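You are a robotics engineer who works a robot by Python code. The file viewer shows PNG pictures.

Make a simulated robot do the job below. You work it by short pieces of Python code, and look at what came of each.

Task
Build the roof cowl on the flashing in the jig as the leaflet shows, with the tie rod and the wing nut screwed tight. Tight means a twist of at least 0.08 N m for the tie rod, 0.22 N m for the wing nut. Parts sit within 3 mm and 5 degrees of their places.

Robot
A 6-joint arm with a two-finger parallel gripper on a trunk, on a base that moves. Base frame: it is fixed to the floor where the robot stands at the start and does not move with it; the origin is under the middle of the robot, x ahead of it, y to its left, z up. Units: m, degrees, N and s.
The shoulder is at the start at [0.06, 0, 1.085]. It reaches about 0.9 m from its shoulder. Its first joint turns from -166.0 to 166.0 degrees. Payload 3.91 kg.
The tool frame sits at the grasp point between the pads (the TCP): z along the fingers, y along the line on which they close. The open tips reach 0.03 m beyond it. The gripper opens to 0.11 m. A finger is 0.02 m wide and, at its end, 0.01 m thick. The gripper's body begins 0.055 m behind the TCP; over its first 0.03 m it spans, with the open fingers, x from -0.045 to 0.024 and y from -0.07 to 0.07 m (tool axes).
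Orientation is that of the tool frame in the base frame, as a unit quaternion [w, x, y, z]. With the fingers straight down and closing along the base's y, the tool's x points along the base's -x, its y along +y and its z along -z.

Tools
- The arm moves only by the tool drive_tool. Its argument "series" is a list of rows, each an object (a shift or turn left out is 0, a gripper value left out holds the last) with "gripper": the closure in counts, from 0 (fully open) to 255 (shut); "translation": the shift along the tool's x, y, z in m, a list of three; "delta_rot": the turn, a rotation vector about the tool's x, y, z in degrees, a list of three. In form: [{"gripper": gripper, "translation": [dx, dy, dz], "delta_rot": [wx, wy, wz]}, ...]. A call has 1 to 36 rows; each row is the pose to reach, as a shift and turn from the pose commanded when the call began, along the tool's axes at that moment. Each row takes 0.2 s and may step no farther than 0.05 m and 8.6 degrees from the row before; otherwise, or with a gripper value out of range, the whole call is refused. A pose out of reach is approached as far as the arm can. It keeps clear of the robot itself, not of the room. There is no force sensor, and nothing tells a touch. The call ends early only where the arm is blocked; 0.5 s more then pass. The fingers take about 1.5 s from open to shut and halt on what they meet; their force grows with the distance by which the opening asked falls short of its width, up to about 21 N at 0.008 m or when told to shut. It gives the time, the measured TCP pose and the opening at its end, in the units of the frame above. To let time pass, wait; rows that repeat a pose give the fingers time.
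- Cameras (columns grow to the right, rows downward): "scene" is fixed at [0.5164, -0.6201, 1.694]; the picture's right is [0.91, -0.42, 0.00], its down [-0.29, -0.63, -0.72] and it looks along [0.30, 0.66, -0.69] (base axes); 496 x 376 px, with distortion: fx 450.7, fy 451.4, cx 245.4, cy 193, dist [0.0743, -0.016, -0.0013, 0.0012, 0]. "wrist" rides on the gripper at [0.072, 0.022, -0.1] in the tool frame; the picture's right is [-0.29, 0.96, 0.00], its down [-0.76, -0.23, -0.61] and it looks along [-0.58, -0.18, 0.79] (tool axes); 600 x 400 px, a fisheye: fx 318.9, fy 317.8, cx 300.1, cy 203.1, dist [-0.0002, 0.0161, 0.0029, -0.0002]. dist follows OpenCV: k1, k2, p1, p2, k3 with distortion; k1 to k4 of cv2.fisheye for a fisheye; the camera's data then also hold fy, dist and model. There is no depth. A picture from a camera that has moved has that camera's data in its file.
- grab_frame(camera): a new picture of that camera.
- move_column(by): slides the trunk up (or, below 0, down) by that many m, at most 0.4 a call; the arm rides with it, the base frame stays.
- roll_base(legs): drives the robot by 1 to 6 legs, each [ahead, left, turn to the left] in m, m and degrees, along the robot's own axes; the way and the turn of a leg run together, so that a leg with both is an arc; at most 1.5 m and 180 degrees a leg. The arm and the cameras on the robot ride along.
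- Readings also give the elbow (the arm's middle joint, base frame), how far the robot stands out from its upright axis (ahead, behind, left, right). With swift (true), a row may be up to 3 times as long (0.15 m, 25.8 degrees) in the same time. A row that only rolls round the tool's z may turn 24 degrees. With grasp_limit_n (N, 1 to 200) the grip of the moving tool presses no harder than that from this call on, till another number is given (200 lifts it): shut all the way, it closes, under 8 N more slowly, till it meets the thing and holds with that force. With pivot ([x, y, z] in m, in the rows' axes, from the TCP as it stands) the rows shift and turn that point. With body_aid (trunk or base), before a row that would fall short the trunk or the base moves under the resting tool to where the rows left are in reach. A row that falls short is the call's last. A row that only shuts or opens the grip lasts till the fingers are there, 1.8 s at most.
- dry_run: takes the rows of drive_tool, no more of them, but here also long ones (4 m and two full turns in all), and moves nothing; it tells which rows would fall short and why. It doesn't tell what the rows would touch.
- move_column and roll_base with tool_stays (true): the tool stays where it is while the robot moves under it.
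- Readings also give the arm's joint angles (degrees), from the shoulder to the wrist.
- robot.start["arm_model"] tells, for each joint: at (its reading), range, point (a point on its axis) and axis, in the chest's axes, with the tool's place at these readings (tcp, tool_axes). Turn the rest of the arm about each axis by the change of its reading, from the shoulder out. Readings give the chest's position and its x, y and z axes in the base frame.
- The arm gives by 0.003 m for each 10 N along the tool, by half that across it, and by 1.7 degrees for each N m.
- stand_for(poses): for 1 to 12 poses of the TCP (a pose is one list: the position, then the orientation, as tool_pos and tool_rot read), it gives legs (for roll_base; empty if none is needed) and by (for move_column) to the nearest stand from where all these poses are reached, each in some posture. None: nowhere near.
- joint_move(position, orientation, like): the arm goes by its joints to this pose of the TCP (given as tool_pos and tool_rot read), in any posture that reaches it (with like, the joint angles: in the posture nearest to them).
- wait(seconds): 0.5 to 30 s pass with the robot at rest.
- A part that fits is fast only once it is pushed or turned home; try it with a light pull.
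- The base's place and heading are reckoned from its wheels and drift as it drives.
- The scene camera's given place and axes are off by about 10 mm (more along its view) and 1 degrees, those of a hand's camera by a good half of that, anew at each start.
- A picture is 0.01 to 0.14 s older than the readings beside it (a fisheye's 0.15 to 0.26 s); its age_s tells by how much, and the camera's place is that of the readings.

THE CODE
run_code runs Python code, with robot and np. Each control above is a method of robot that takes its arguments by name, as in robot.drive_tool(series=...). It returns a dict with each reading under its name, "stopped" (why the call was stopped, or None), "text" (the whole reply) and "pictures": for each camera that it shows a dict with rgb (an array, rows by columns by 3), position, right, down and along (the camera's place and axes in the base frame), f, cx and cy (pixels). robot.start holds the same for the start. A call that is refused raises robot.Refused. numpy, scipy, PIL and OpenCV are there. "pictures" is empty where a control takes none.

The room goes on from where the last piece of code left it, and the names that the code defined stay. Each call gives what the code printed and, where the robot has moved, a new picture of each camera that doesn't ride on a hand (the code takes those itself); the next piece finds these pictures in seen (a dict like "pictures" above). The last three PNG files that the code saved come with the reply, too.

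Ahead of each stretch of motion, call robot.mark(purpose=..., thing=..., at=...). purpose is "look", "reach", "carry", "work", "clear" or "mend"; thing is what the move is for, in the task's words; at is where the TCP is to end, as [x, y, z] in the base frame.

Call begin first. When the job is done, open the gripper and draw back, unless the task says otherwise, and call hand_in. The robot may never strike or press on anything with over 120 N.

Request:
begin()

```text
The code runs in /workdir/runs/start0.
t: 0.0
tool_pos: [0.3961, -0.0312, 1.0602]
tool_rot: [-0.001, -0.001, 1.0, 0.0]
grip_width: 0.1099
joint angles: [5.4, 13.0, 0.0, 104.2, 0.0, 62.8, -5.4]
elbow: [0.1132, -0.0049, 1.4466]
trunk travel left (down, up): [-0.525, 0.065]
robot x, y, heading: [-0.0051, 0.0013, -0.1]
stands out: [0.442, 0.296, 0.296, 0.296]
chest position: [0.0003, -0.0005, 1.0857]
chest axes: [[1.0, 0.0, -0.0003], [0.0, 1.0, -0.0004], [0.0003, 0.0004, 1.0]]
at 0 s; pictures: scene
```

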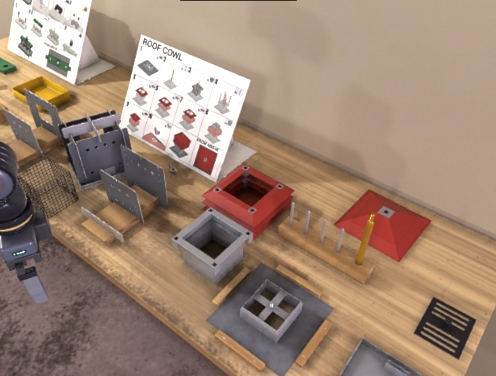

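```python
from PIL import Image
import cv2, json
print({k:v for k,v in robot.start.items() if k not in('pictures',)})
def show(p,name,scale=2,crop=None):
    im=p['rgb'] if isinstance(p,dict) else p
    if crop: im=im[crop[1]:crop[3],crop[0]:crop[2]]
    im=cv2.resize(im,None,fx=scale,fy=scale,interpolation=cv2.INTER_CUBIC)
    Image.fromarray(im).save(name)
s0=robot.grab_frame(camera='scene'); w0=robot.grab_frame(camera='wrist')
print(s0.keys())
S0=s0['pictures']['scene'];W0=w0['pictures']['wrist']
for p in (S0,W0): print({k:v for k,v in p.items() if k!='rgb'})
show(S0,'s.png',3);show(W0,'w.png',2);show(S0,'l.png',7,(110,25,265,190))
```

```text
{'stopped': None, 'text': 't: 0.0\ntool_pos: [0.3961, -0.0312, 1.0602]\ntool_rot: [-0.001, -0.001, 1.0, 0.0]\ngrip_width: 0.1099\njoint angles: [5.4, 13.0, 0.0, 104.2, 0.0, 62.8, -5.4]\nelbow: [0.1132, -0.0049, 1.4466]\ntrunk travel left (down, up): [-0.525, 0.065]\nrobot x, y, heading: [-0.0051, 0.0013, -0.1]\nstands out: [0.442, 0.296, 0.296, 0.296]\nchest position: [0.0003, -0.0005, 1.0857]\nchest axes: [[1.0, 0.0, -0.0003], [0.0, 1.0, -0.0004], [0.0003, 0.0004, 1.0]]', 't': 0.0, 'tool_pos': [0.3961, -0.0312, 1.0602], 'tool_rot': [-0.001, -0.001, 1.0, 0.0], 'grip_width': 0.1099, 'joint angles': [5.4, 13.0, 0.0, 104.2, 0.0, 62.8, -5.4], 'elbow': [0.1132, -0.0049, 1.4466], 'trunk travel left (down, up)': [-0.525, 0.065], 'robot x, y, heading': [-0.0051, 0.0013, -0.1], 'stands out': [0.442, 0.296, 0.296, 0.296], 'chest position': [0.0003, -0.0005, 1.0857], 'chest axes': [[1.0, 0.0, -0.0003], [0.0, 1.0, -0.0004], [0.0003, 0.0004, 1.0]], 'arm_model': {'at': [5.36, 13.03, 0.0, 104.21, 0.0, 62.76, -5.35], 'range': [[-164.0, 164.0], [-84.0, 118.0], [0.0, 0.0], [2.0, 152.0], [-164.0, 164.0], [-115.0, 115.0], [-172.0, 172.0]], 'point':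 [[0.0597, -0.0004, -0.1654], [0.0596, -0.0004, 0.0002], [0.0841, -0.0028, 0.1066], [0.1121, -0.0055, 0.3616], [0.1936, -0.0131, 0.2857], [0.3959, -0.032, 0.1812], [0.3959, -0.032, 0.1112]], 'axis': [[0.0003, 0.0004, -1.0], [0.0934, 0.9956, 0.0004], [0.0, 0.0, 0.0], [0.0934, 0.9956, 0.0004], [0.8854, -0.0828, -0.4574], [0.0933, 0.9956, 0.0004], [0.0004, 0.0003, -1.0]], 'slides': [False, False, False, False, False, False, False], 'tcp': [0.396, -0.032, -0.0238], 'tool_axes': [[-1.0, 0.0, -0.0004], [0.0, 1.0, 0.0003], [0.0004, 0.0003, -1.0]]}}
dict_keys(['stopped', 'text', 'taken', 'pictures'])
{'position': array([ 0.5164, -0.6201,  1.694 ]), 'right': array([ 0.9091, -0.4166,  0.    ]), 'down': array([-0.2878, -0.628 , -0.7231]), 'along': array([ 0.3012,  0.6573, -0.6908]), 'f': 450.7, 'cx': 245.4, 'cy': 193.0, 'fy': 451.4, 'dist': array([ 0.0743, -0.016 , -0.0013,  0.0012,  0.    ]), 'model': 'radial', 'age_s': 0.062}
{'position': array([ 0.3254, -0.0104,  1.1591]), 'right': array([2.897e-01, 9.572e-01, 2.000e-04]), 'down': array([ 0.76  , -0.2302,  0.6079]), 'along': array([ 0.5818, -0.1759, -0.7941]), 'f': 318.9, 'cx': 300.1, 'cy': 203.1, 'fy': 317.8, 'dist': array([-0.0002,  0.0161,  0.0029, -0.0002]), 'model': 'fisheye', 'age_s': 0.218}
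at 0 s; pictures: s.png, w.png, l.png
```

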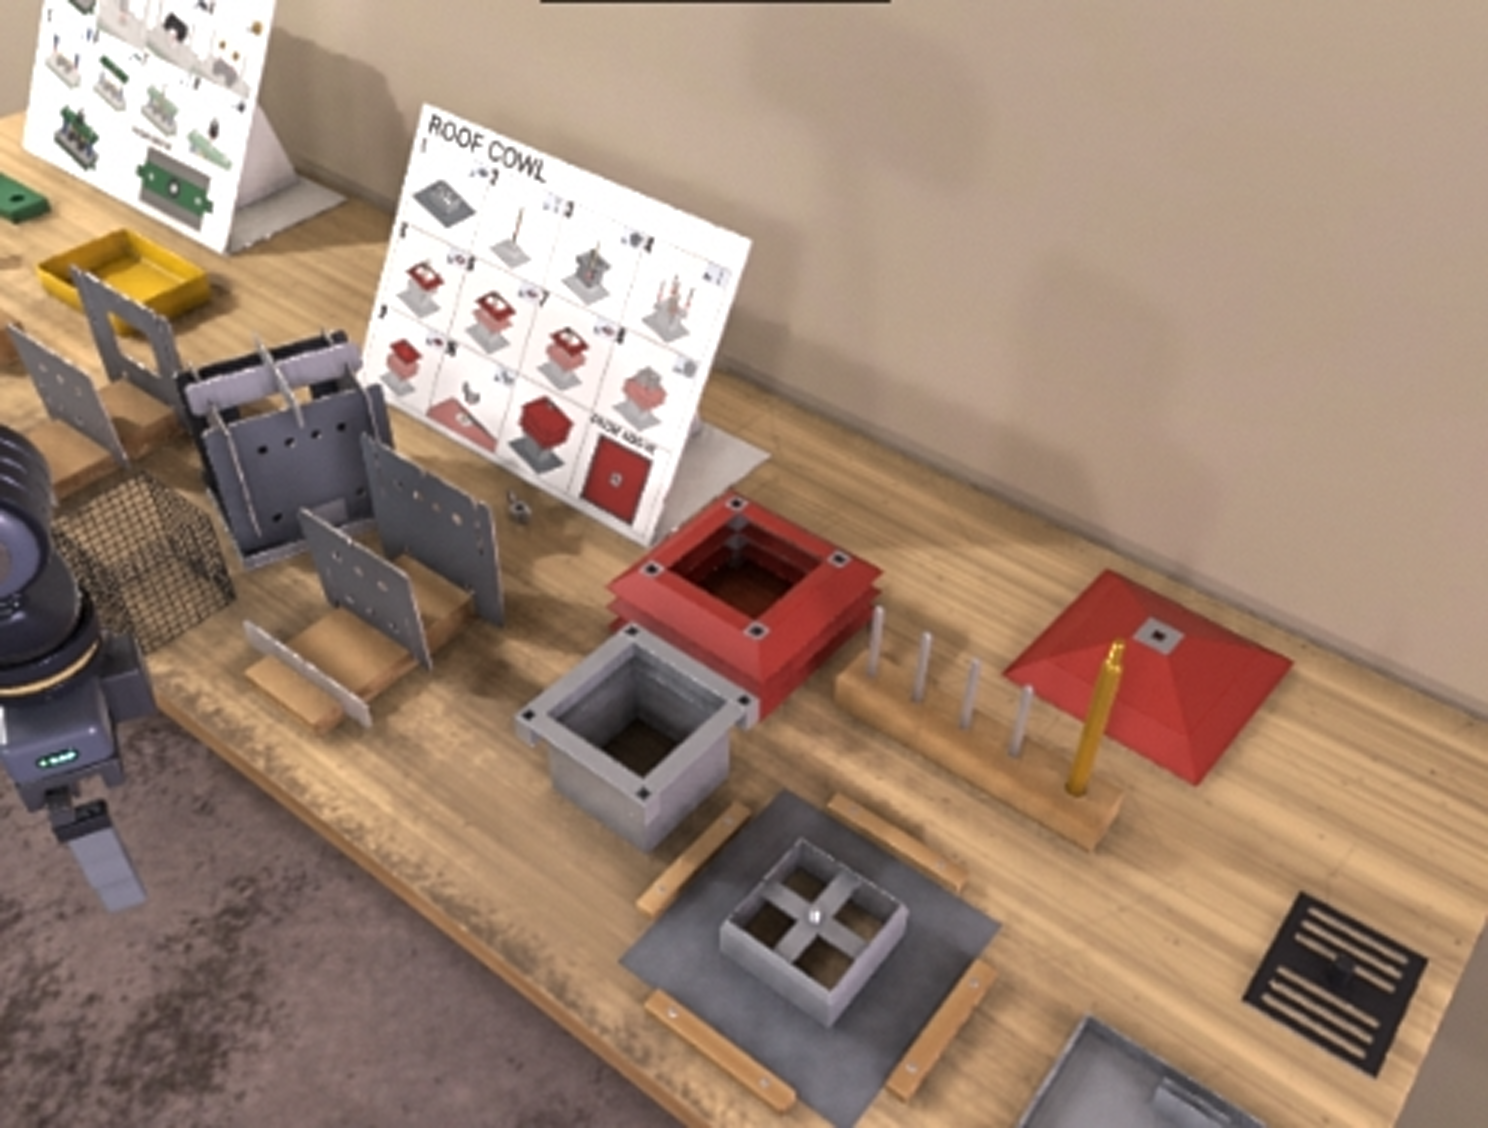

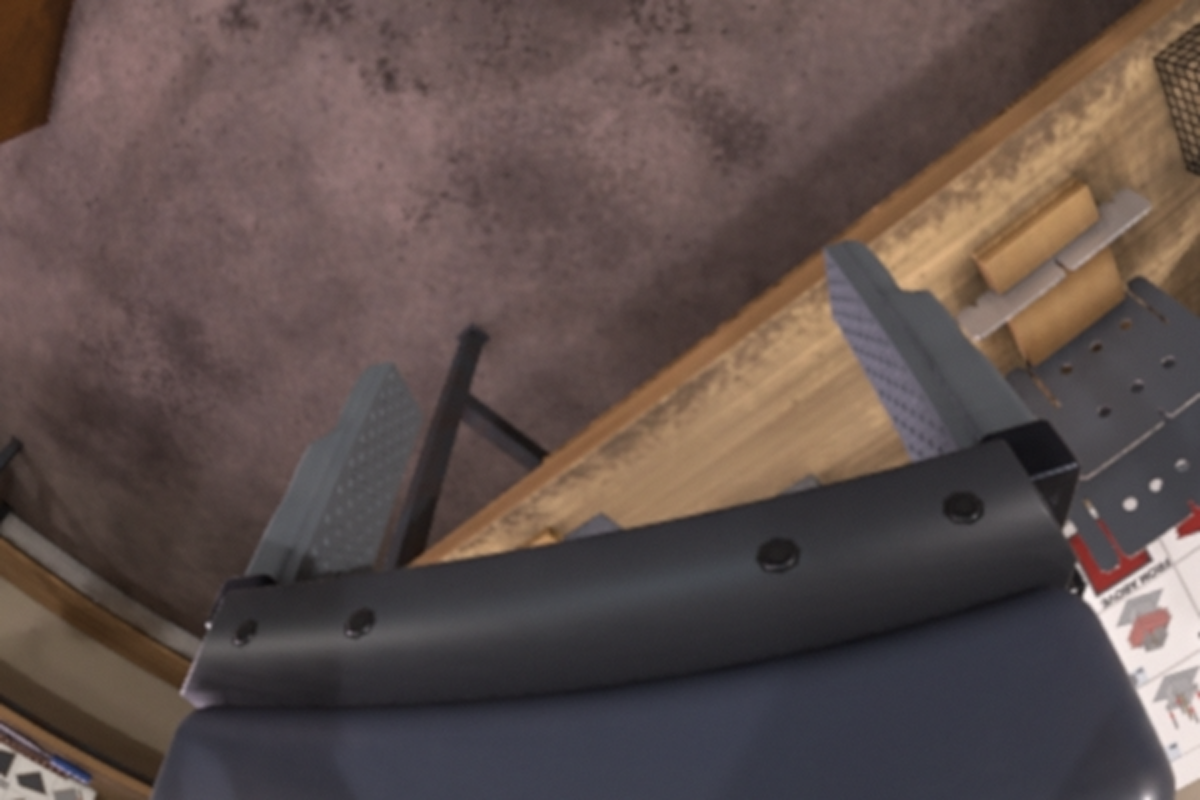

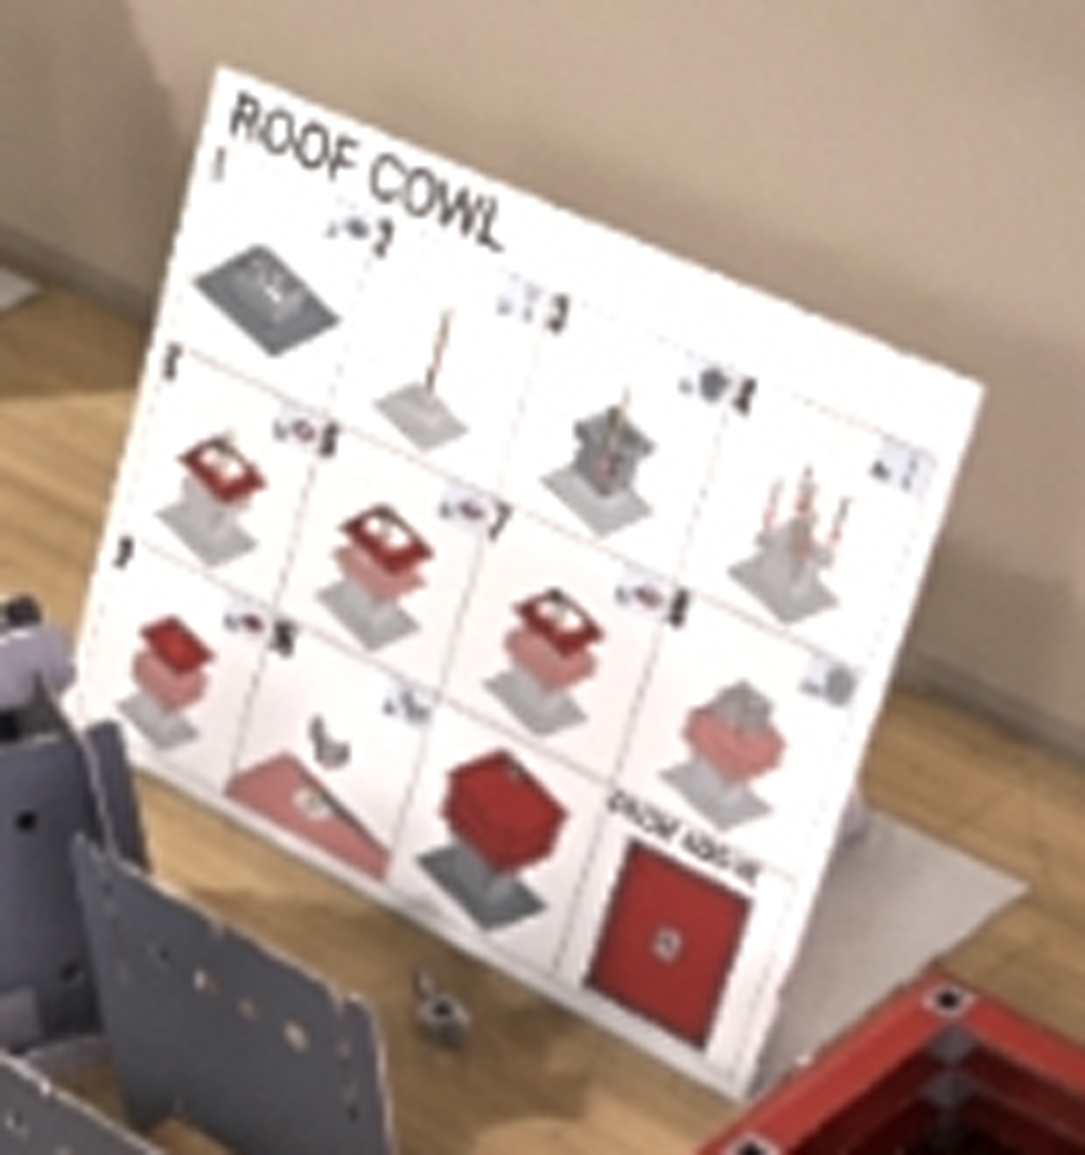

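```python
from scipy.spatial.transform import Rotation as Rot
from scipy.optimize import least_squares
np.set_printoptions(precision=4,suppress=True,linewidth=160)
def KD(p): return np.array([[p['f'],0,p['cx']],[0,p['fy'],p['cy']],[0,0,1.]]),np.array(p['dist'],float)
def Rc(p): return np.array([p['right'],p['down'],p['along']]).T
def ray(p,uv):
    K,D=KD(p); a=np.array(uv,float).reshape(-1,1,2)
    n=(cv2.fisheye.undistortPoints(a,K,D) if p['model']=='fisheye' else cv2.undistortPoints(a,K,D)).reshape(-1,2)
    d=np.c_[n,np.ones(len(n))]@Rc(p).T
    d/=np.linalg.norm(d,axis=1)[:,None]
    return d if np.ndim(uv)>1 else d[0]
def proj(p,X):
    X=np.array(X,float); x=(X.reshape(-1,3)-p['position'])@Rc(p)
    K,D=KD(p)
    if p['model']=='fisheye':
        r=np.hypot(x[:,0],x[:,1])+1e-12; th=np.arctan2(r,x[:,2]); td=th*(1+D[0]*th**2+D[1]*th**4+D[2]*th**6+D[3]*th**8)
        uv=np.c_[K[0,0]*td*x[:,0]/r+K[0,2],K[1,1]*td*x[:,1]/r+K[1,2]]
    else:
        uv=cv2.projectPoints(x,np.zeros(3),np.zeros(3),K,D)[0].reshape(-1,2)
    return uv if X.ndim>1 else uv[0]
def onz(p,uv,z):
    d=ray(p,uv); t=(z-p['position'][2])/d[...,2]
    return p['position']+d*np.asarray(t)[...,None]
def tri(obs):
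    A=np.zeros((3,3));b=np.zeros(3)
    for p,uv in obs:
        d=ray(p,uv);M=np.eye(3)-np.outer(d,d);A+=M;b+=M@p['position']
    X=np.linalg.solve(A,b)
    return X,[np.round(proj(p,X)-uv,1) for p,uv in obs]
def u(x,y,s,c=(0,0)): return np.array([(x+.5)/s-.5+c[0],(y+.5)/s-.5+c[1]])
print(tri([(S0,u(325,728,3)),(W0,u(975,258,2))]))
print(tri([(S0,u(247,672,3)),(W0,u(1085,182,2))]))
print(tri([(S0,u(370,708,3)),(W0,u(975,340,2))]))
print(tri([(S0,u(246,622,3)),(W0,u(1150,205,2))]))
for z in (0.75,0.8,0.85):
  print(z)
  for n,q in dict(edge1=(160,705),edge2=(725,1125),fl1=(622,962),fl2=(785,790),fl3=(1000,925),mesh=(150,650),nut=(518,515),cap1=(1005,672),cap2=(1108,571),cap3=(1292,662),cap4=(1197,785),leafR=(652,543)).items():
    print(n,onz(S0,u(*q,3),z))
```

```text
(array([0.51  , 0.1621, 0.8514]), [array([-0.1,  0.4]), array([0.6, 0.3])])
(array([0.4657, 0.2284, 0.8706]), [array([0. , 0.9]), array([1.6, 0.7])])
(array([0.5475, 0.1477, 0.8763]), [array([ 0. , -0.6]), array([-1.1, -0.6])])
(array([0.4765, 0.264 , 0.8908]), [array([0.2, 0.9]), array([1.9, 0.6])])
0.75
edge1 [0.3807 0.3473 0.75  ]
edge2 [ 0.6882 -0.224   0.75  ]
fl1 [ 0.6677 -0.0747  0.75  ]
fl2 [0.8559 0.0212 0.75  ]
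fl3 [ 0.9525 -0.1685  0.75  ]
mesh [0.3817 0.4225 0.75  ]
nut [0.7579 0.4658 0.75  ]
cap1 [1.1048 0.0594 0.75  ]
cap2 [1.2742 0.1337 0.75  ]
cap3 [ 1.3548 -0.0403  0.75  ]
cap4 [ 1.1824 -0.1206  0.75  ]
leafR [0.8706 0.3656 0.75  ]
0.8
edge1 [0.3879 0.2961 0.8   ]
edge2 [ 0.6791 -0.2449  0.8   ]
fl1 [ 0.6597 -0.1036  0.8   ]
fl2 [ 0.8379 -0.0128  0.8   ]
fl3 [ 0.9294 -0.1924  0.8   ]
mesh [0.3889 0.3673 0.8   ]
nut [0.7451 0.4082 0.8   ]
cap1 [1.0736 0.0235 0.8   ]
cap2 [1.2341 0.0938 0.8   ]
cap3 [ 1.3104 -0.071   0.8   ]
cap4 [ 1.1471 -0.1471  0.8   ]
leafR [0.8518 0.3134 0.8   ]
0.85
edge1 [0.3951 0.2448 0.85  ]
edge2 [ 0.67   -0.2659  0.85  ]
fl1 [ 0.6517 -0.1325  0.85  ]
fl2 [ 0.8199 -0.0467  0.85  ]
fl3 [ 0.9063 -0.2163  0.85  ]
mesh [0.396 0.312 0.85 ]
nut [0.7323 0.3507 0.85  ]
cap1 [ 1.0424 -0.0125  0.85  ]
cap2 [1.194  0.0539 0.85  ]
cap3 [ 1.266  -0.1017  0.85  ]
cap4 [ 1.1119 -0.1735  0.85  ]
leafR [0.8331 0.2612 0.85  ]
at 0 s; pictures: none, as the robot has not moved
```

```python
show(S0,'a.png',8,(160,150,310,300));show(S0,'b.png',8,(270,170,440,300));show(S0,'c.png',8,(0,100,170,260))
```

```text
at 0 s; pictures: a.png, b.png, c.png
```

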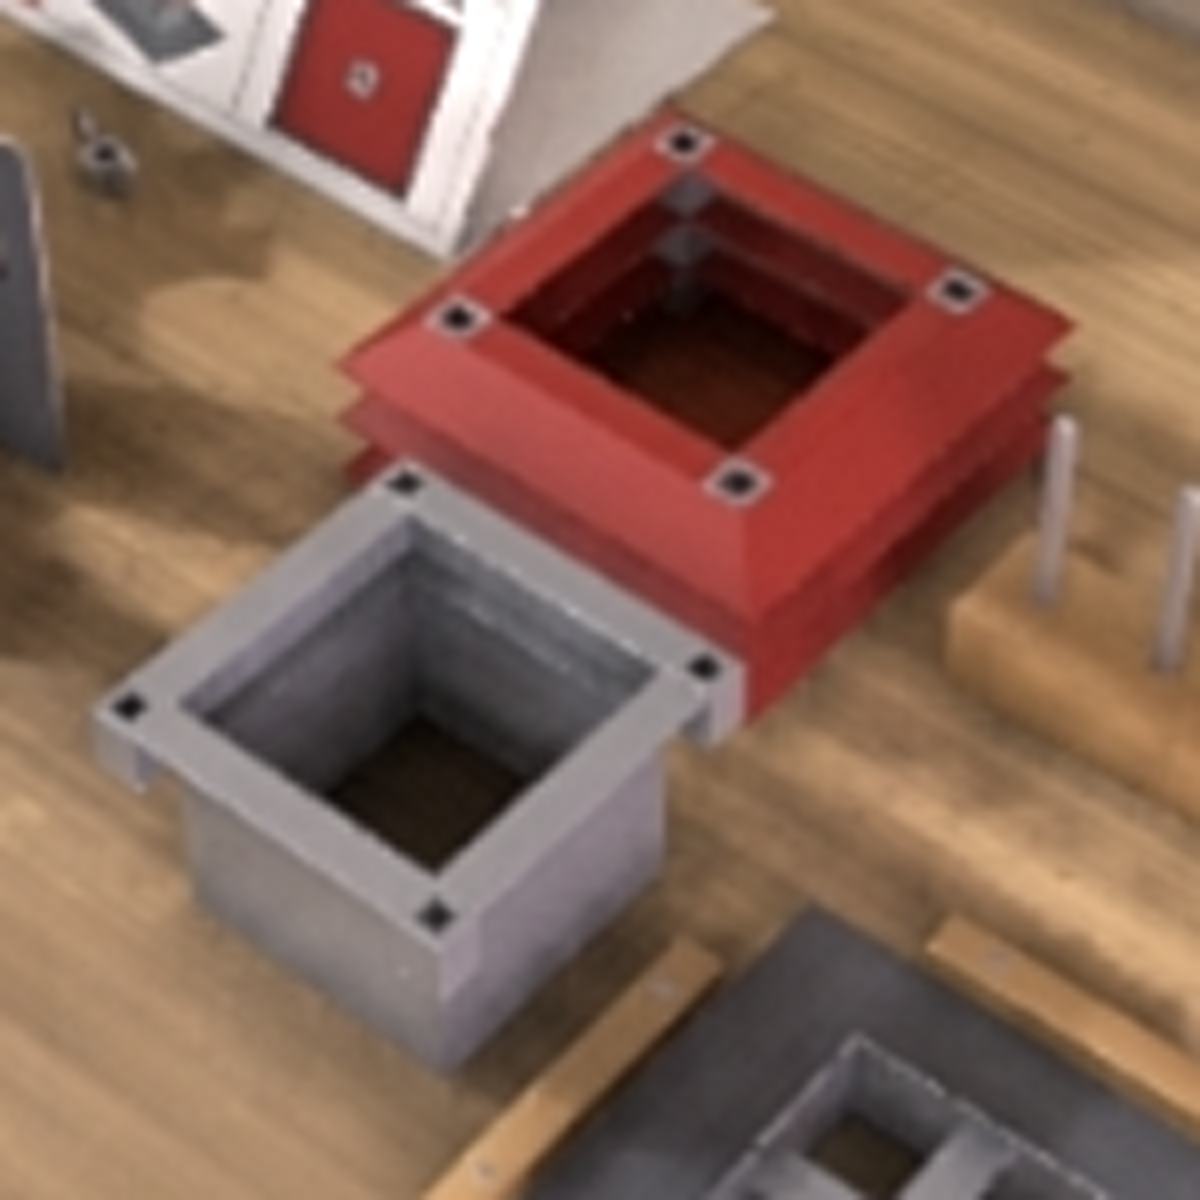

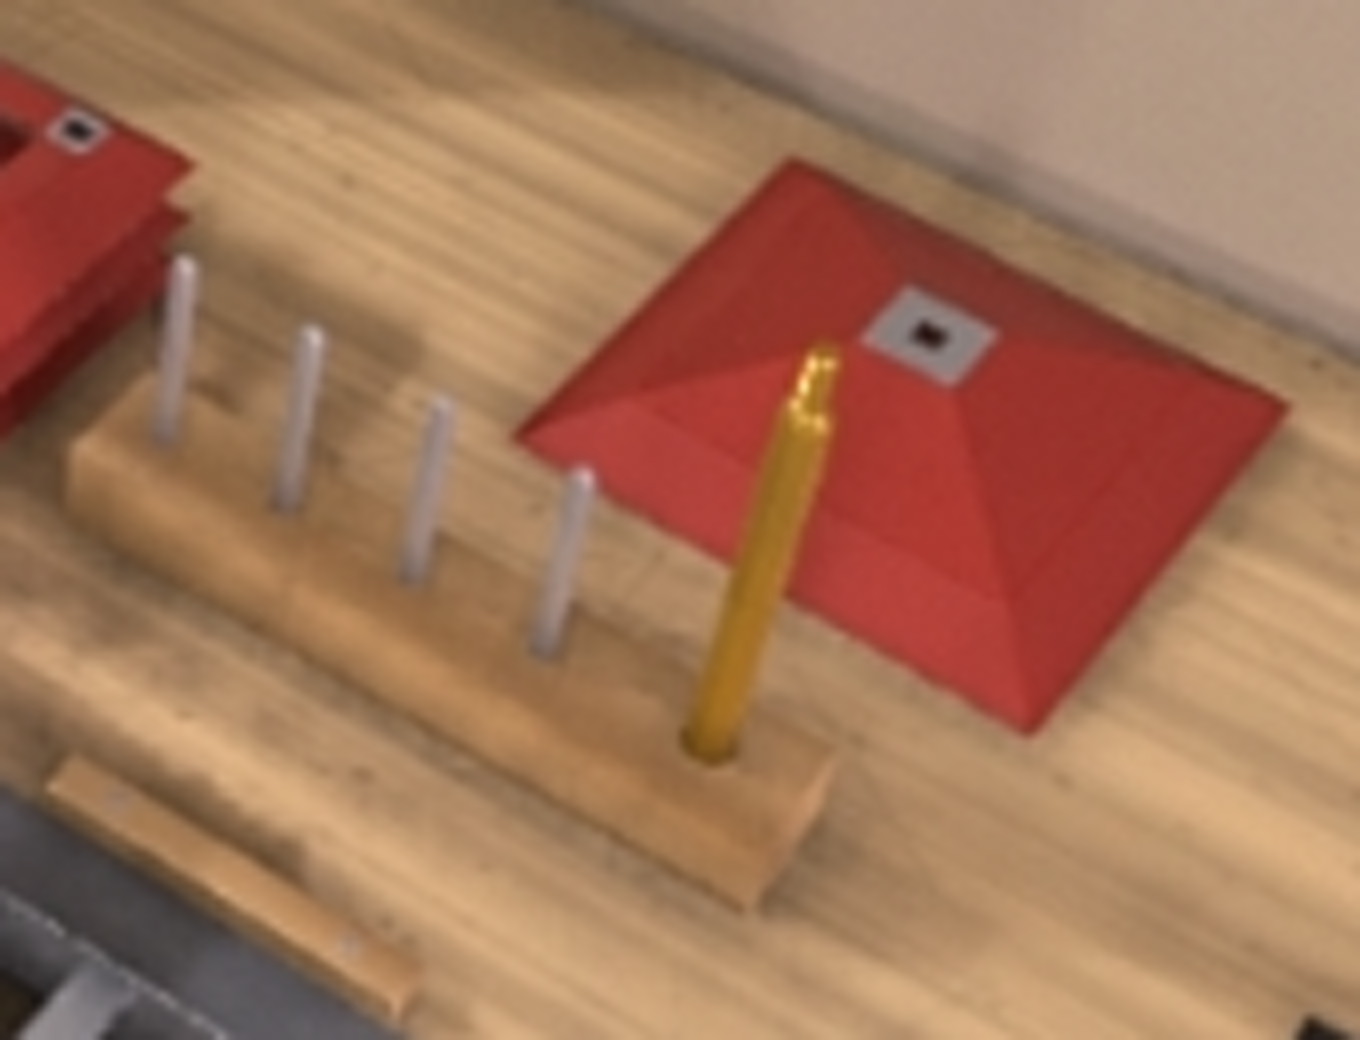

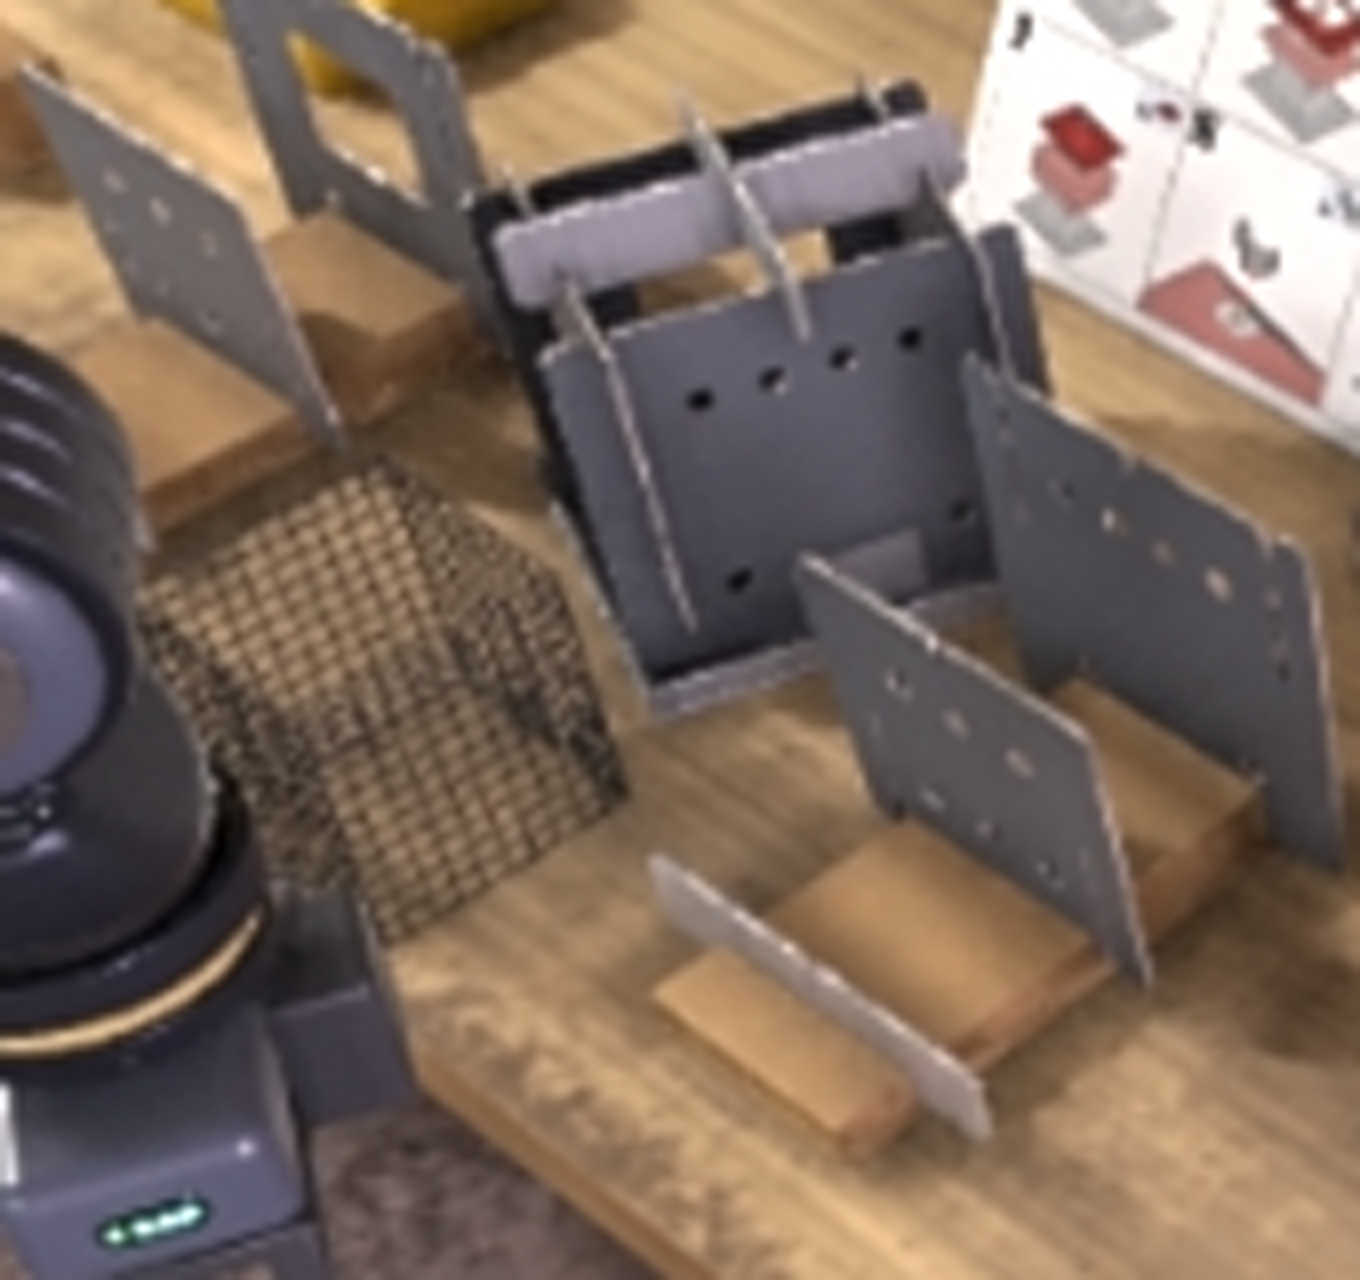

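```python
def plane(p,a,b):
    n=np.cross(ray(p,a),ray(p,b));n/=np.linalg.norm(n);return n,n@p['position']
show(W0,'w.png',4,(300,0,600,250)); show(S0,'s.png',6,(40,210,260,376))
print(proj(S0,[[0.3961,-0.0312,1.0602],W0['position']]))
print('leg foot',onz(W0,u(472,330,2),0), onz(W0,u(12,445,2),0))
for z in np.arange(0.85,0.92,0.01): print(z,onz(S0,u(930,335,8,(270,170)),z))
for q in [(515,437),(792,157),(1290,405),(1030,737)]: print(onz(S0,u(*q,8,(270,170)),0.845))
```

```text
[[ 39.8792 264.3436]
 [-31.1607 230.9397]]
leg foot [ 0.8974 -0.4698  0.    ] [ 0.7488 -2.2455  0.    ]
0.85 [ 1.1849 -0.0306  0.85  ]
0.86 [ 1.177  -0.0376  0.86  ]
0.87 [ 1.1691 -0.0446  0.87  ]
0.88 [ 1.1611 -0.0516  0.88  ]
0.89 [ 1.1532 -0.0586  0.89  ]
0.9 [ 1.1453 -0.0655  0.9   ]
0.91 [ 1.1374 -0.0725  0.91  ]
0.92 [ 1.1295 -0.0795  0.92  ]
[ 1.0429 -0.0097  0.845 ]
[1.1988 0.061  0.845 ]
[ 1.2719 -0.0988  0.845 ]
[ 1.114  -0.1714  0.845 ]
at 0 s; pictures: w.png, s.png
```

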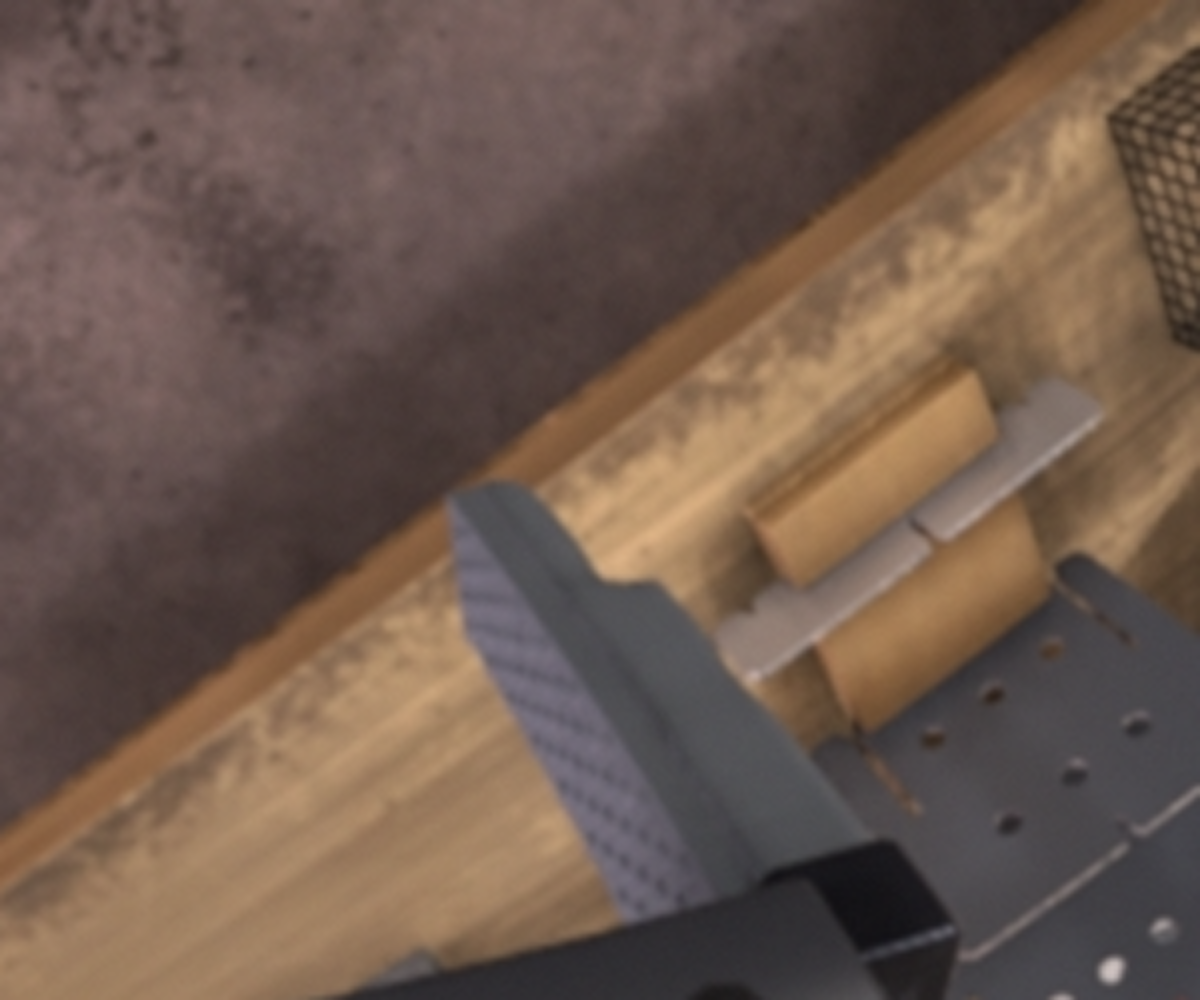

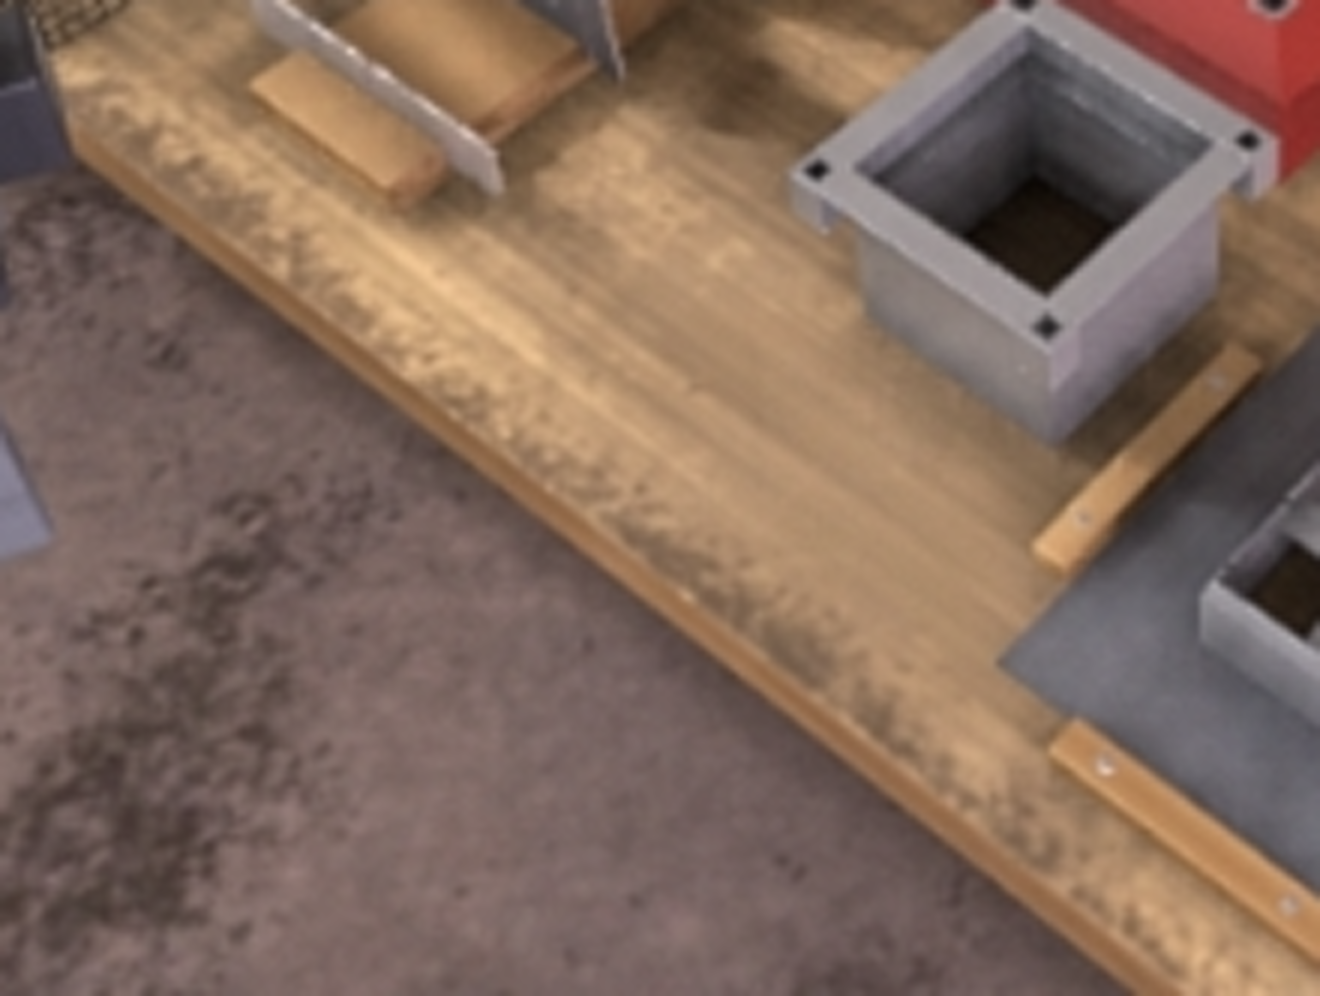

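```python
for z in (0.83,0.84,0.85,0.86):
    a=onz(S0,u(80,135,6,(40,210)),z);b=onz(S0,u(1185,985,6,(40,210)),z)
    c=onz(W0,u(0,892,4,(300,0)),z);d=onz(W0,u(1165,5,4,(300,0)),z)
    h1=np.degrees(np.arctan2(*(b-a)[[0,1]]*[1,-1]));h2=np.degrees(np.arctan2(*(c-d)[[0,1]]*[1,-1]))
    n=np.array([np.cos(np.radians(28.5)),np.sin(np.radians(28.5)),0])
    print(z,h1,h2,[round(x@n,4) for x in(a,b,c,d)])
AM=robot.start['arm_model']
def fk_chest(q):
    T=np.eye(4)
    for i in range(7):
        if i==2: continue
        a=np.array(AM['axis'][i]);a=a/np.linalg.norm(a);p=np.array(AM['point'][i])
        R=Rot.from_rotvec(a*np.radians(q[i]-AM['at'][i])).as_matrix()
        M=np.eye(4);M[:3,:3]=R;M[:3,3]=p-R@p;T=T@M
    E=np.eye(4);E[:3,:3]=np.array(AM['tool_axes']).T;E[:3,3]=AM['tcp']
    return T@E
print(fk_chest(AM['at']))
```

```text
0.83 27.45571230333647 27.371374991689663 [np.float64(0.4764), np.float64(0.4656), np.float64(0.4813), np.float64(0.491)]
0.84 27.455712303336455 27.37137499168967 [np.float64(0.4728), np.float64(0.4621), np.float64(0.4753), np.float64(0.4846)]
0.85 27.455712303336455 27.371374991689667 [np.float64(0.4691), np.float64(0.4585), np.float64(0.4692), np.float64(0.4782)]
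0.86 27.455712303336448 27.371374991689663 [np.float64(0.4654), np.float64(0.4549), np.float64(0.4631), np.float64(0.4719)]
[[-1.      0.      0.0004  0.396 ]
 [ 0.      1.      0.0003 -0.032 ]
 [-0.0004  0.0003 -1.     -0.0238]
 [ 0.      0.      0.      1.    ]]
at 0 s; pictures: none, as the robot has not moved
```

```python
TH=np.radians(27.4); Nn=np.array([np.cos(TH),np.sin(TH),0]); Ll=np.array([-np.sin(TH),np.cos(TH),0]); Zz=np.array([0,0,1.])
BT=np.array([Nn,Ll,Zz]).T   # table axes -> base
def B(n,l=None,z=None):
    return BT@(np.array([n,l,z],float) if l is not None else np.array(n,float))
def T_(X): return np.array(X)@BT
def q2R(q): return Rot.from_quat([q[1],q[2],q[3],q[0]]).as_matrix()
def R2q(R):
    x,y,z,w=Rot.from_matrix(R).as_quat(); return [w,x,y,z]
d=B(0.15,-0.37,0)[:2]
V=np.array([[np.sin(TH),-(1-np.cos(TH))],[1-np.cos(TH),np.sin(TH)]])/TH
v=np.linalg.solve(V,d);print(d,v)
robot.mark(purpose='reach',thing='tie rod',at=list(B(0.546,-0.40,1.06)))
r=robot.roll_base(legs=[[float(v[0]),float(v[1]),27.4]])
print(r['text'])
W1=robot.grab_frame(camera='wrist')['pictures']['wrist'];show(W1,'w.png',2)
print({k:v for k,v in W1.items() if k!='rgb'})
```

```text
[ 0.3034 -0.2595] [ 0.2356 -0.3271]
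t: 2.6
tool_pos: [0.6785, -0.1081, 1.0599]
tool_rot: [0.0, -0.232, 0.973, 0.0]
grip_width: 0.1099
joint angles: [5.4, 13.1, 0.0, 104.1, 0.0, 62.8, -5.3]
elbow: [0.4117, -0.2147, 1.4465]
trunk travel left (down, up): [-0.525, 0.065]
robot x, y, heading: [0.3102, -0.2631, 26.6]
stands out: [0.442, 0.296, 0.296, 0.296]
chest position: [0.3112, -0.2603, 1.0845]
chest axes: [[0.8917, 0.4526, -0.0002], [-0.4526, 0.8917, -0.0006], [-0.0001, 0.0006, 1.0]]
{'position': array([ 0.6038, -0.1233,  1.1605]), 'right': array([-0.1736,  0.9848, -0.0019]), 'down': array([0.7825, 0.1391, 0.6068]), 'along': array([ 0.5979,  0.1039, -0.7948]), 'f': 318.9, 'cx': 300.1, 'cy': 203.1, 'fy': 317.8, 'dist': array([-0.0002,  0.0161,  0.0029, -0.0002]), 'model': 'fisheye', 'age_s': 0.23}
at 3 s; pictures: scene, w.png
```

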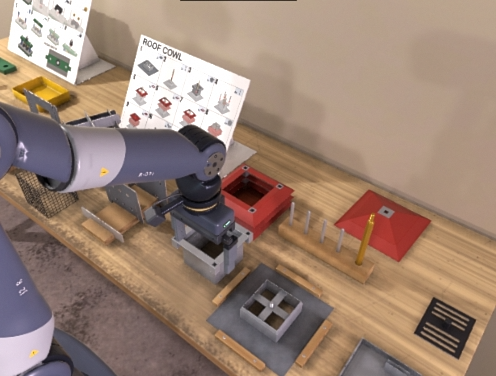

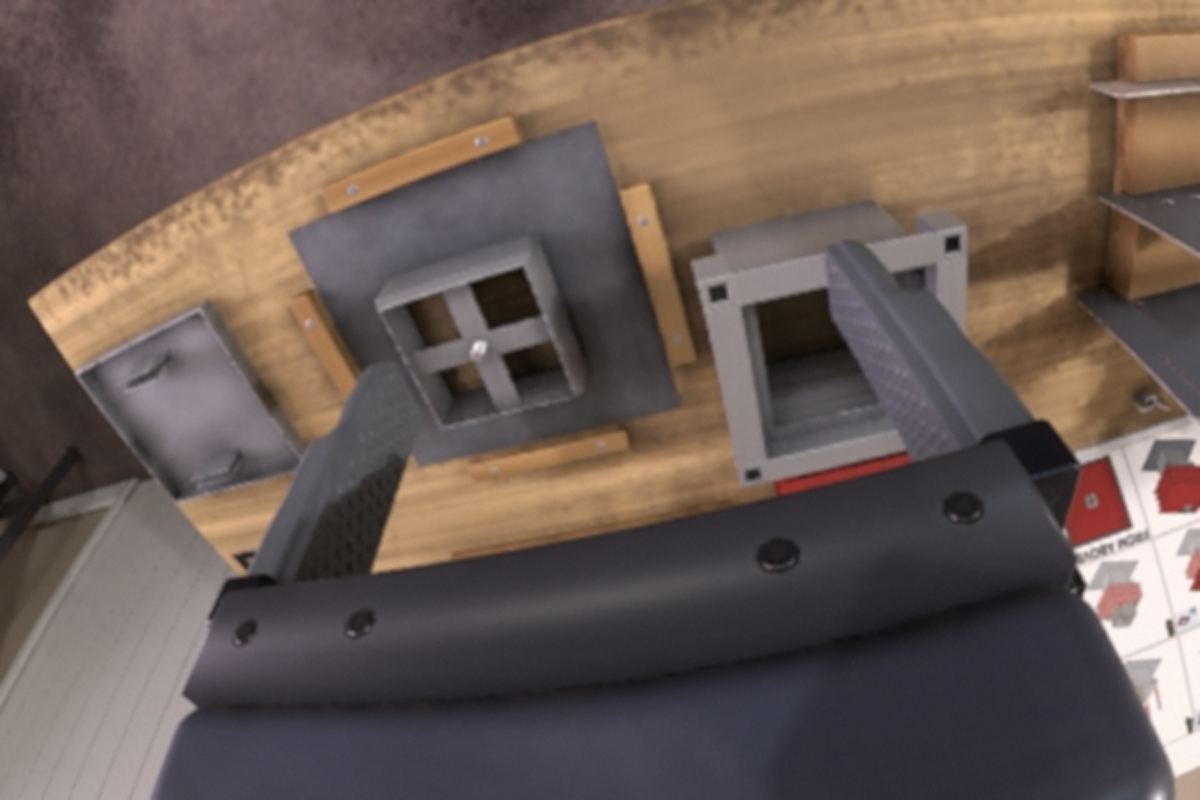

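```python
from scipy.spatial.transform import Slerp
from scipy.interpolate import PchipInterpolator
R0=np.array([-Nn,Ll,-Zz]).T
def Rz(a): return Rot.from_rotvec(Zz*np.radians(a)).as_matrix()
def RD(yaw=0,tilt=0,roll=0):
    # yaw about vertical; tilt>0: fingers point away from camera side; roll about tool x
    return Rz(yaw)@R0@Rot.from_euler('y',-tilt,degrees=True).as_matrix()@Rot.from_euler('x',roll,degrees=True).as_matrix()
last=r
cmd=[np.array(r['tool_pos']),q2R(r['tool_rot'])]
LOG=[];PICS={}
def W2C(w): return int(round(np.clip(255*(1-w/0.11),0,255)))
def mkrows(poses,grips=None):
    rows=[]
    for i,(p,R) in enumerate(poses):
        row=dict(translation=[float(x) for x in cmd[1].T@(p-cmd[0])],delta_rot=[float(x) for x in np.degrees(Rot.from_matrix(cmd[1].T@R).as_rotvec())])
        if grips is not None and grips[i] is not None: row['gripper']=int(grips[i])
        rows.append(row)
    return rows
def path(wps,v=0.04,w=7.5,blend=0.35,minrows=2,ease=True):
    P=[cmd[0]]+[np.array(a,float) for a,_ in wps]; Rs=[cmd[1]]+[b for _,b in wps]
    seg=[max(np.linalg.norm(P[i+1]-P[i])/v,np.degrees(Rot.from_matrix(Rs[i].T@Rs[i+1]).magnitude())/w,1e-3) for i in range(len(wps))]
    s=np.r_[0,np.cumsum(seg)]; L=s[-1]
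    sl=Slerp(s,Rot.from_matrix(np.array(Rs))); P=np.array(P)
    lin=lambda t: np.array([np.interp(t,s,P[:,k]) for k in range(3)])
    def pos(t):
        for i in range(1,len(s)-1):
            b=min(blend*seg[i-1],blend*seg[i],1.2)
            if abs(t-s[i])<b:
                a=(t-s[i]+b)/(2*b); return (1-a)**2*lin(s[i]-b)+2*a*(1-a)*P[i]+a*a*lin(s[i]+b)
        return lin(t)
    n=max(minrows,int(np.ceil(L+(1.6 if ease else 0))))
    sp=np.ones(n)
    if ease and n>=3:
        sp[0]=0.5;sp[-1]=0.3
        if n>=5: sp[-2]=0.7
    ts=np.minimum(np.cumsum(sp)/sp.sum()*L,L)
    return [(pos(t),sl(t).as_matrix()) for t in ts]
def status(r):
    p=np.array(r['tool_pos']);R=q2R(r['tool_rot'])
    print('t',r['t'],'stopped',r['stopped'],'tcp(nlz)',T_(p),'err mm',np.round(T_(p-cmd[0])*1e3,1),'rot err',np.round(np.degrees(T_(Rot.from_matrix(R@cmd[1].T).as_rotvec())),2),'w',r['grip_width'],'q',r['joint angles'],'chest z',r['chest position'][2])
def run(poses,grips=None,**kw):
    global last,cmd
    assert len(poses)<=36,len(poses)
    r=robot.drive_tool(series=mkrows(poses,grips),**kw); last=r
    cmd=[poses[-1][0].copy(),poses[-1][1].copy()]
    status(r); LOG.append((cmd,{k:v for k,v in r.items() if k!='pictures'}))
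    if r['stopped']: print(r['text'])
    return r
def go(wps,grip=None,gfrom=0,kw={},**k):
    ps=path(wps,**k)
    g=None if grip is None else [grip if i>=gfrom*len(ps) else None for i in range(len(ps))]
    return run(ps,g,**kw)
def dry(wps,**k):
    r=robot.dry_run(series=mkrows(path(wps,**k))); print(r['text']); return r
def snap(name,cam='wrist'):
    p=robot.grab_frame(camera=cam)['pictures'][cam]; p=dict(p)
    p['cmd']=(cmd[0].copy(),cmd[1].copy()); p['meas']=(np.array(last['tool_pos']),q2R(last['tool_rot'])); p['q']=last['joint angles'];p['w']=last['grip_width']
    PICS[name]=p; Image.fromarray(p['rgb']).save(name+'.jpg',quality=98); return p
Rt=q2R(r['tool_rot'])
RCT=Rt.T@Rc(W1); PCT=np.array([0.072,0.022,-0.1])
print(RCT.T, Rt.T@(W1['position']-r['tool_pos']))
W1=snap('w1')
def virt(p,R):
    q=dict(W1);M=R@RCT;q.update(position=p+R@PCT,right=M[:,0],down=M[:,1],along=M[:,2]);return q
br=T_(onz(S0,u(652,543,3),0.85));bl=T_(onz(S0,u(358,385,3),0.85));print(br,bl)
def onl(p,uv,l):
    d=ray(p,uv);t=(l-p['position']@Ll)/(d@Ll);return p['position']+d*t
tr=T_(onl(S0,u(750,240,3),br[1]));tl=T_(onl(S0,u(425,103,3),bl[1]));print(tr,tl)
print('flash',tri([(S0,u(622,962,3)),(W1,u(596,122,2))]),tri([(S0,u(785,790,3)),(W1,u(679,405,2))]),tri([(S0,u(1000,925,3)),(W1,u(420,465,2))]))
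print('throat',tri([(S0,u(643,793,3)),(W1,u(718,292,2))]),tri([(S0,u(528,716,3)),(W1,u(952,243,2))]))
LF=np.array([B(x) for x in (br,bl,tl,tr)])
```

```text
[[-0.2894  0.9572  0.0019]
 [-0.7611 -0.2289 -0.6068]
 [-0.5805 -0.1771  0.7948]] [ 0.0735  0.0201 -0.1006]
[ 0.8598 -0.1515  0.85  ] [0.8573 0.2539 0.85  ]
[ 1.0064 -0.1515  1.0965] [1.0077 0.2539 1.1013]
flash (array([ 0.6647, -0.1149,  0.8225]), [array([ 3.4, -2.1]), array([ 0.7, -7.9])]) (array([ 0.8263, -0.0378,  0.8443]), [array([ 0.7, -2.2]), array([-1.9, -3.9])]) (array([ 0.9213, -0.2021,  0.8294]), [array([ 1. , -2.5]), array([-1.5, -3.8])])
throat (array([ 0.7036, -0.0603,  0.9334]), [array([ 1.5, -2.2]), array([-1.7, -6.7])]) (array([ 0.6419, -0.0136,  0.9972]), [array([ 1.6, -2.5]), array([-2.8, -9.7])])
at 3 s; pictures: none, as the robot has not moved
```

```python
im=W1['rgb'].copy()
for (n,l,z,yaw,tilt),c in [((0.68,-0.10,1.20,35,30),(255,0,0)),((0.68,-0.08,1.17,35,38),(0,255,0)),((0.66,-0.12,1.16,42,40),(0,0,255))]:
    vp=virt(B(n,l,z),RD(yaw,tilt))
    pts=np.concatenate([np.linspace(LF[i],LF[(i+1)%4],8) for i in range(4)])
    cv2.polylines(im,[proj(vp,pts).astype(np.int32)],True,c,1)
    cv2.circle(im,tuple(proj(vp,B(0.81,-0.03,0.85)).astype(int)),4,c,1)
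    dry([(B(n,l,z),RD(yaw,tilt))])
show(im,'w.png',2)
```

```text
every row is in reach
every row is in reach
every row is in reach
at 3 s; pictures: scene, w.png
```

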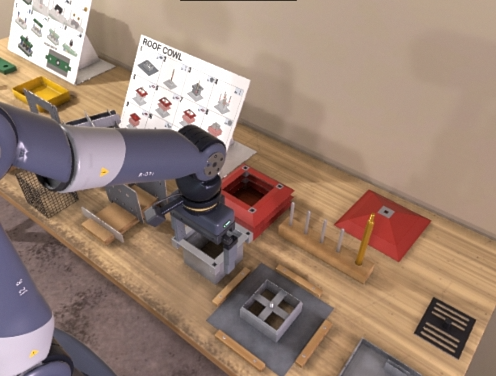

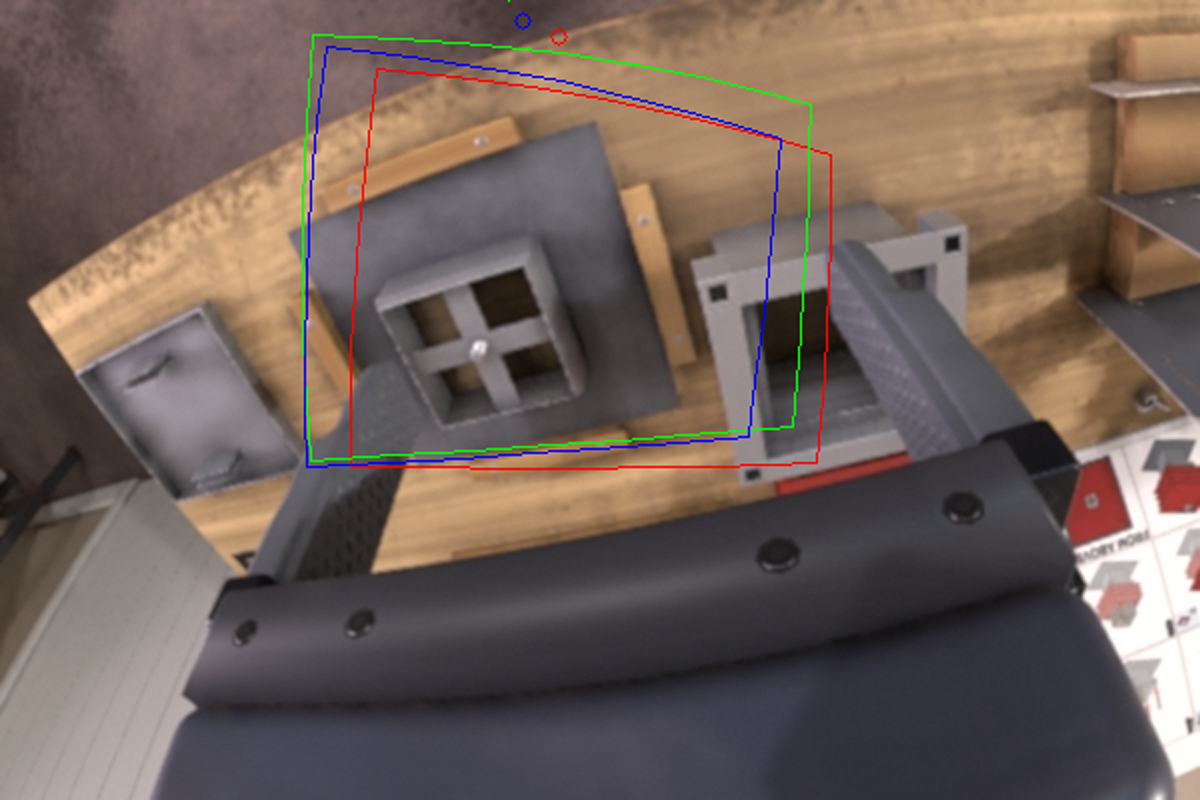

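```python
tp,tR=B(0.76,-0.03,1.15),RD(28,28)
vp=virt(tp,tR);print(proj(vp,LF))
dry([(tp,tR)])
robot.mark(purpose='look',thing='leaflet',at=list(tp))
go([(tp,tR)])
p=snap('leaf');show(np.ascontiguousarray(p['rgb'][::-1,::-1]),'w.png',2)
show(np.ascontiguousarray(p['rgb'][:290,110:480][::-1,::-1]),'l.png',4)
```

```text
[[149.3408  18.1186]
 [440.9469  50.3464]
 [444.5262 244.5133]
 [142.568  259.5708]]
every row is in reach
t 6.3 stopped None tcp(nlz) [ 0.7589 -0.0311  1.1516] err mm [-1.1 -1.1  1.6] rot err [-0.11 -0.06 -0.29] w 0.1099 q [-33.6, 40.2, 0.0, 53.1, -3.1, 58.7, 6.2] chest z 1.0839
at 6 s; pictures: scene, w.png, l.png
```

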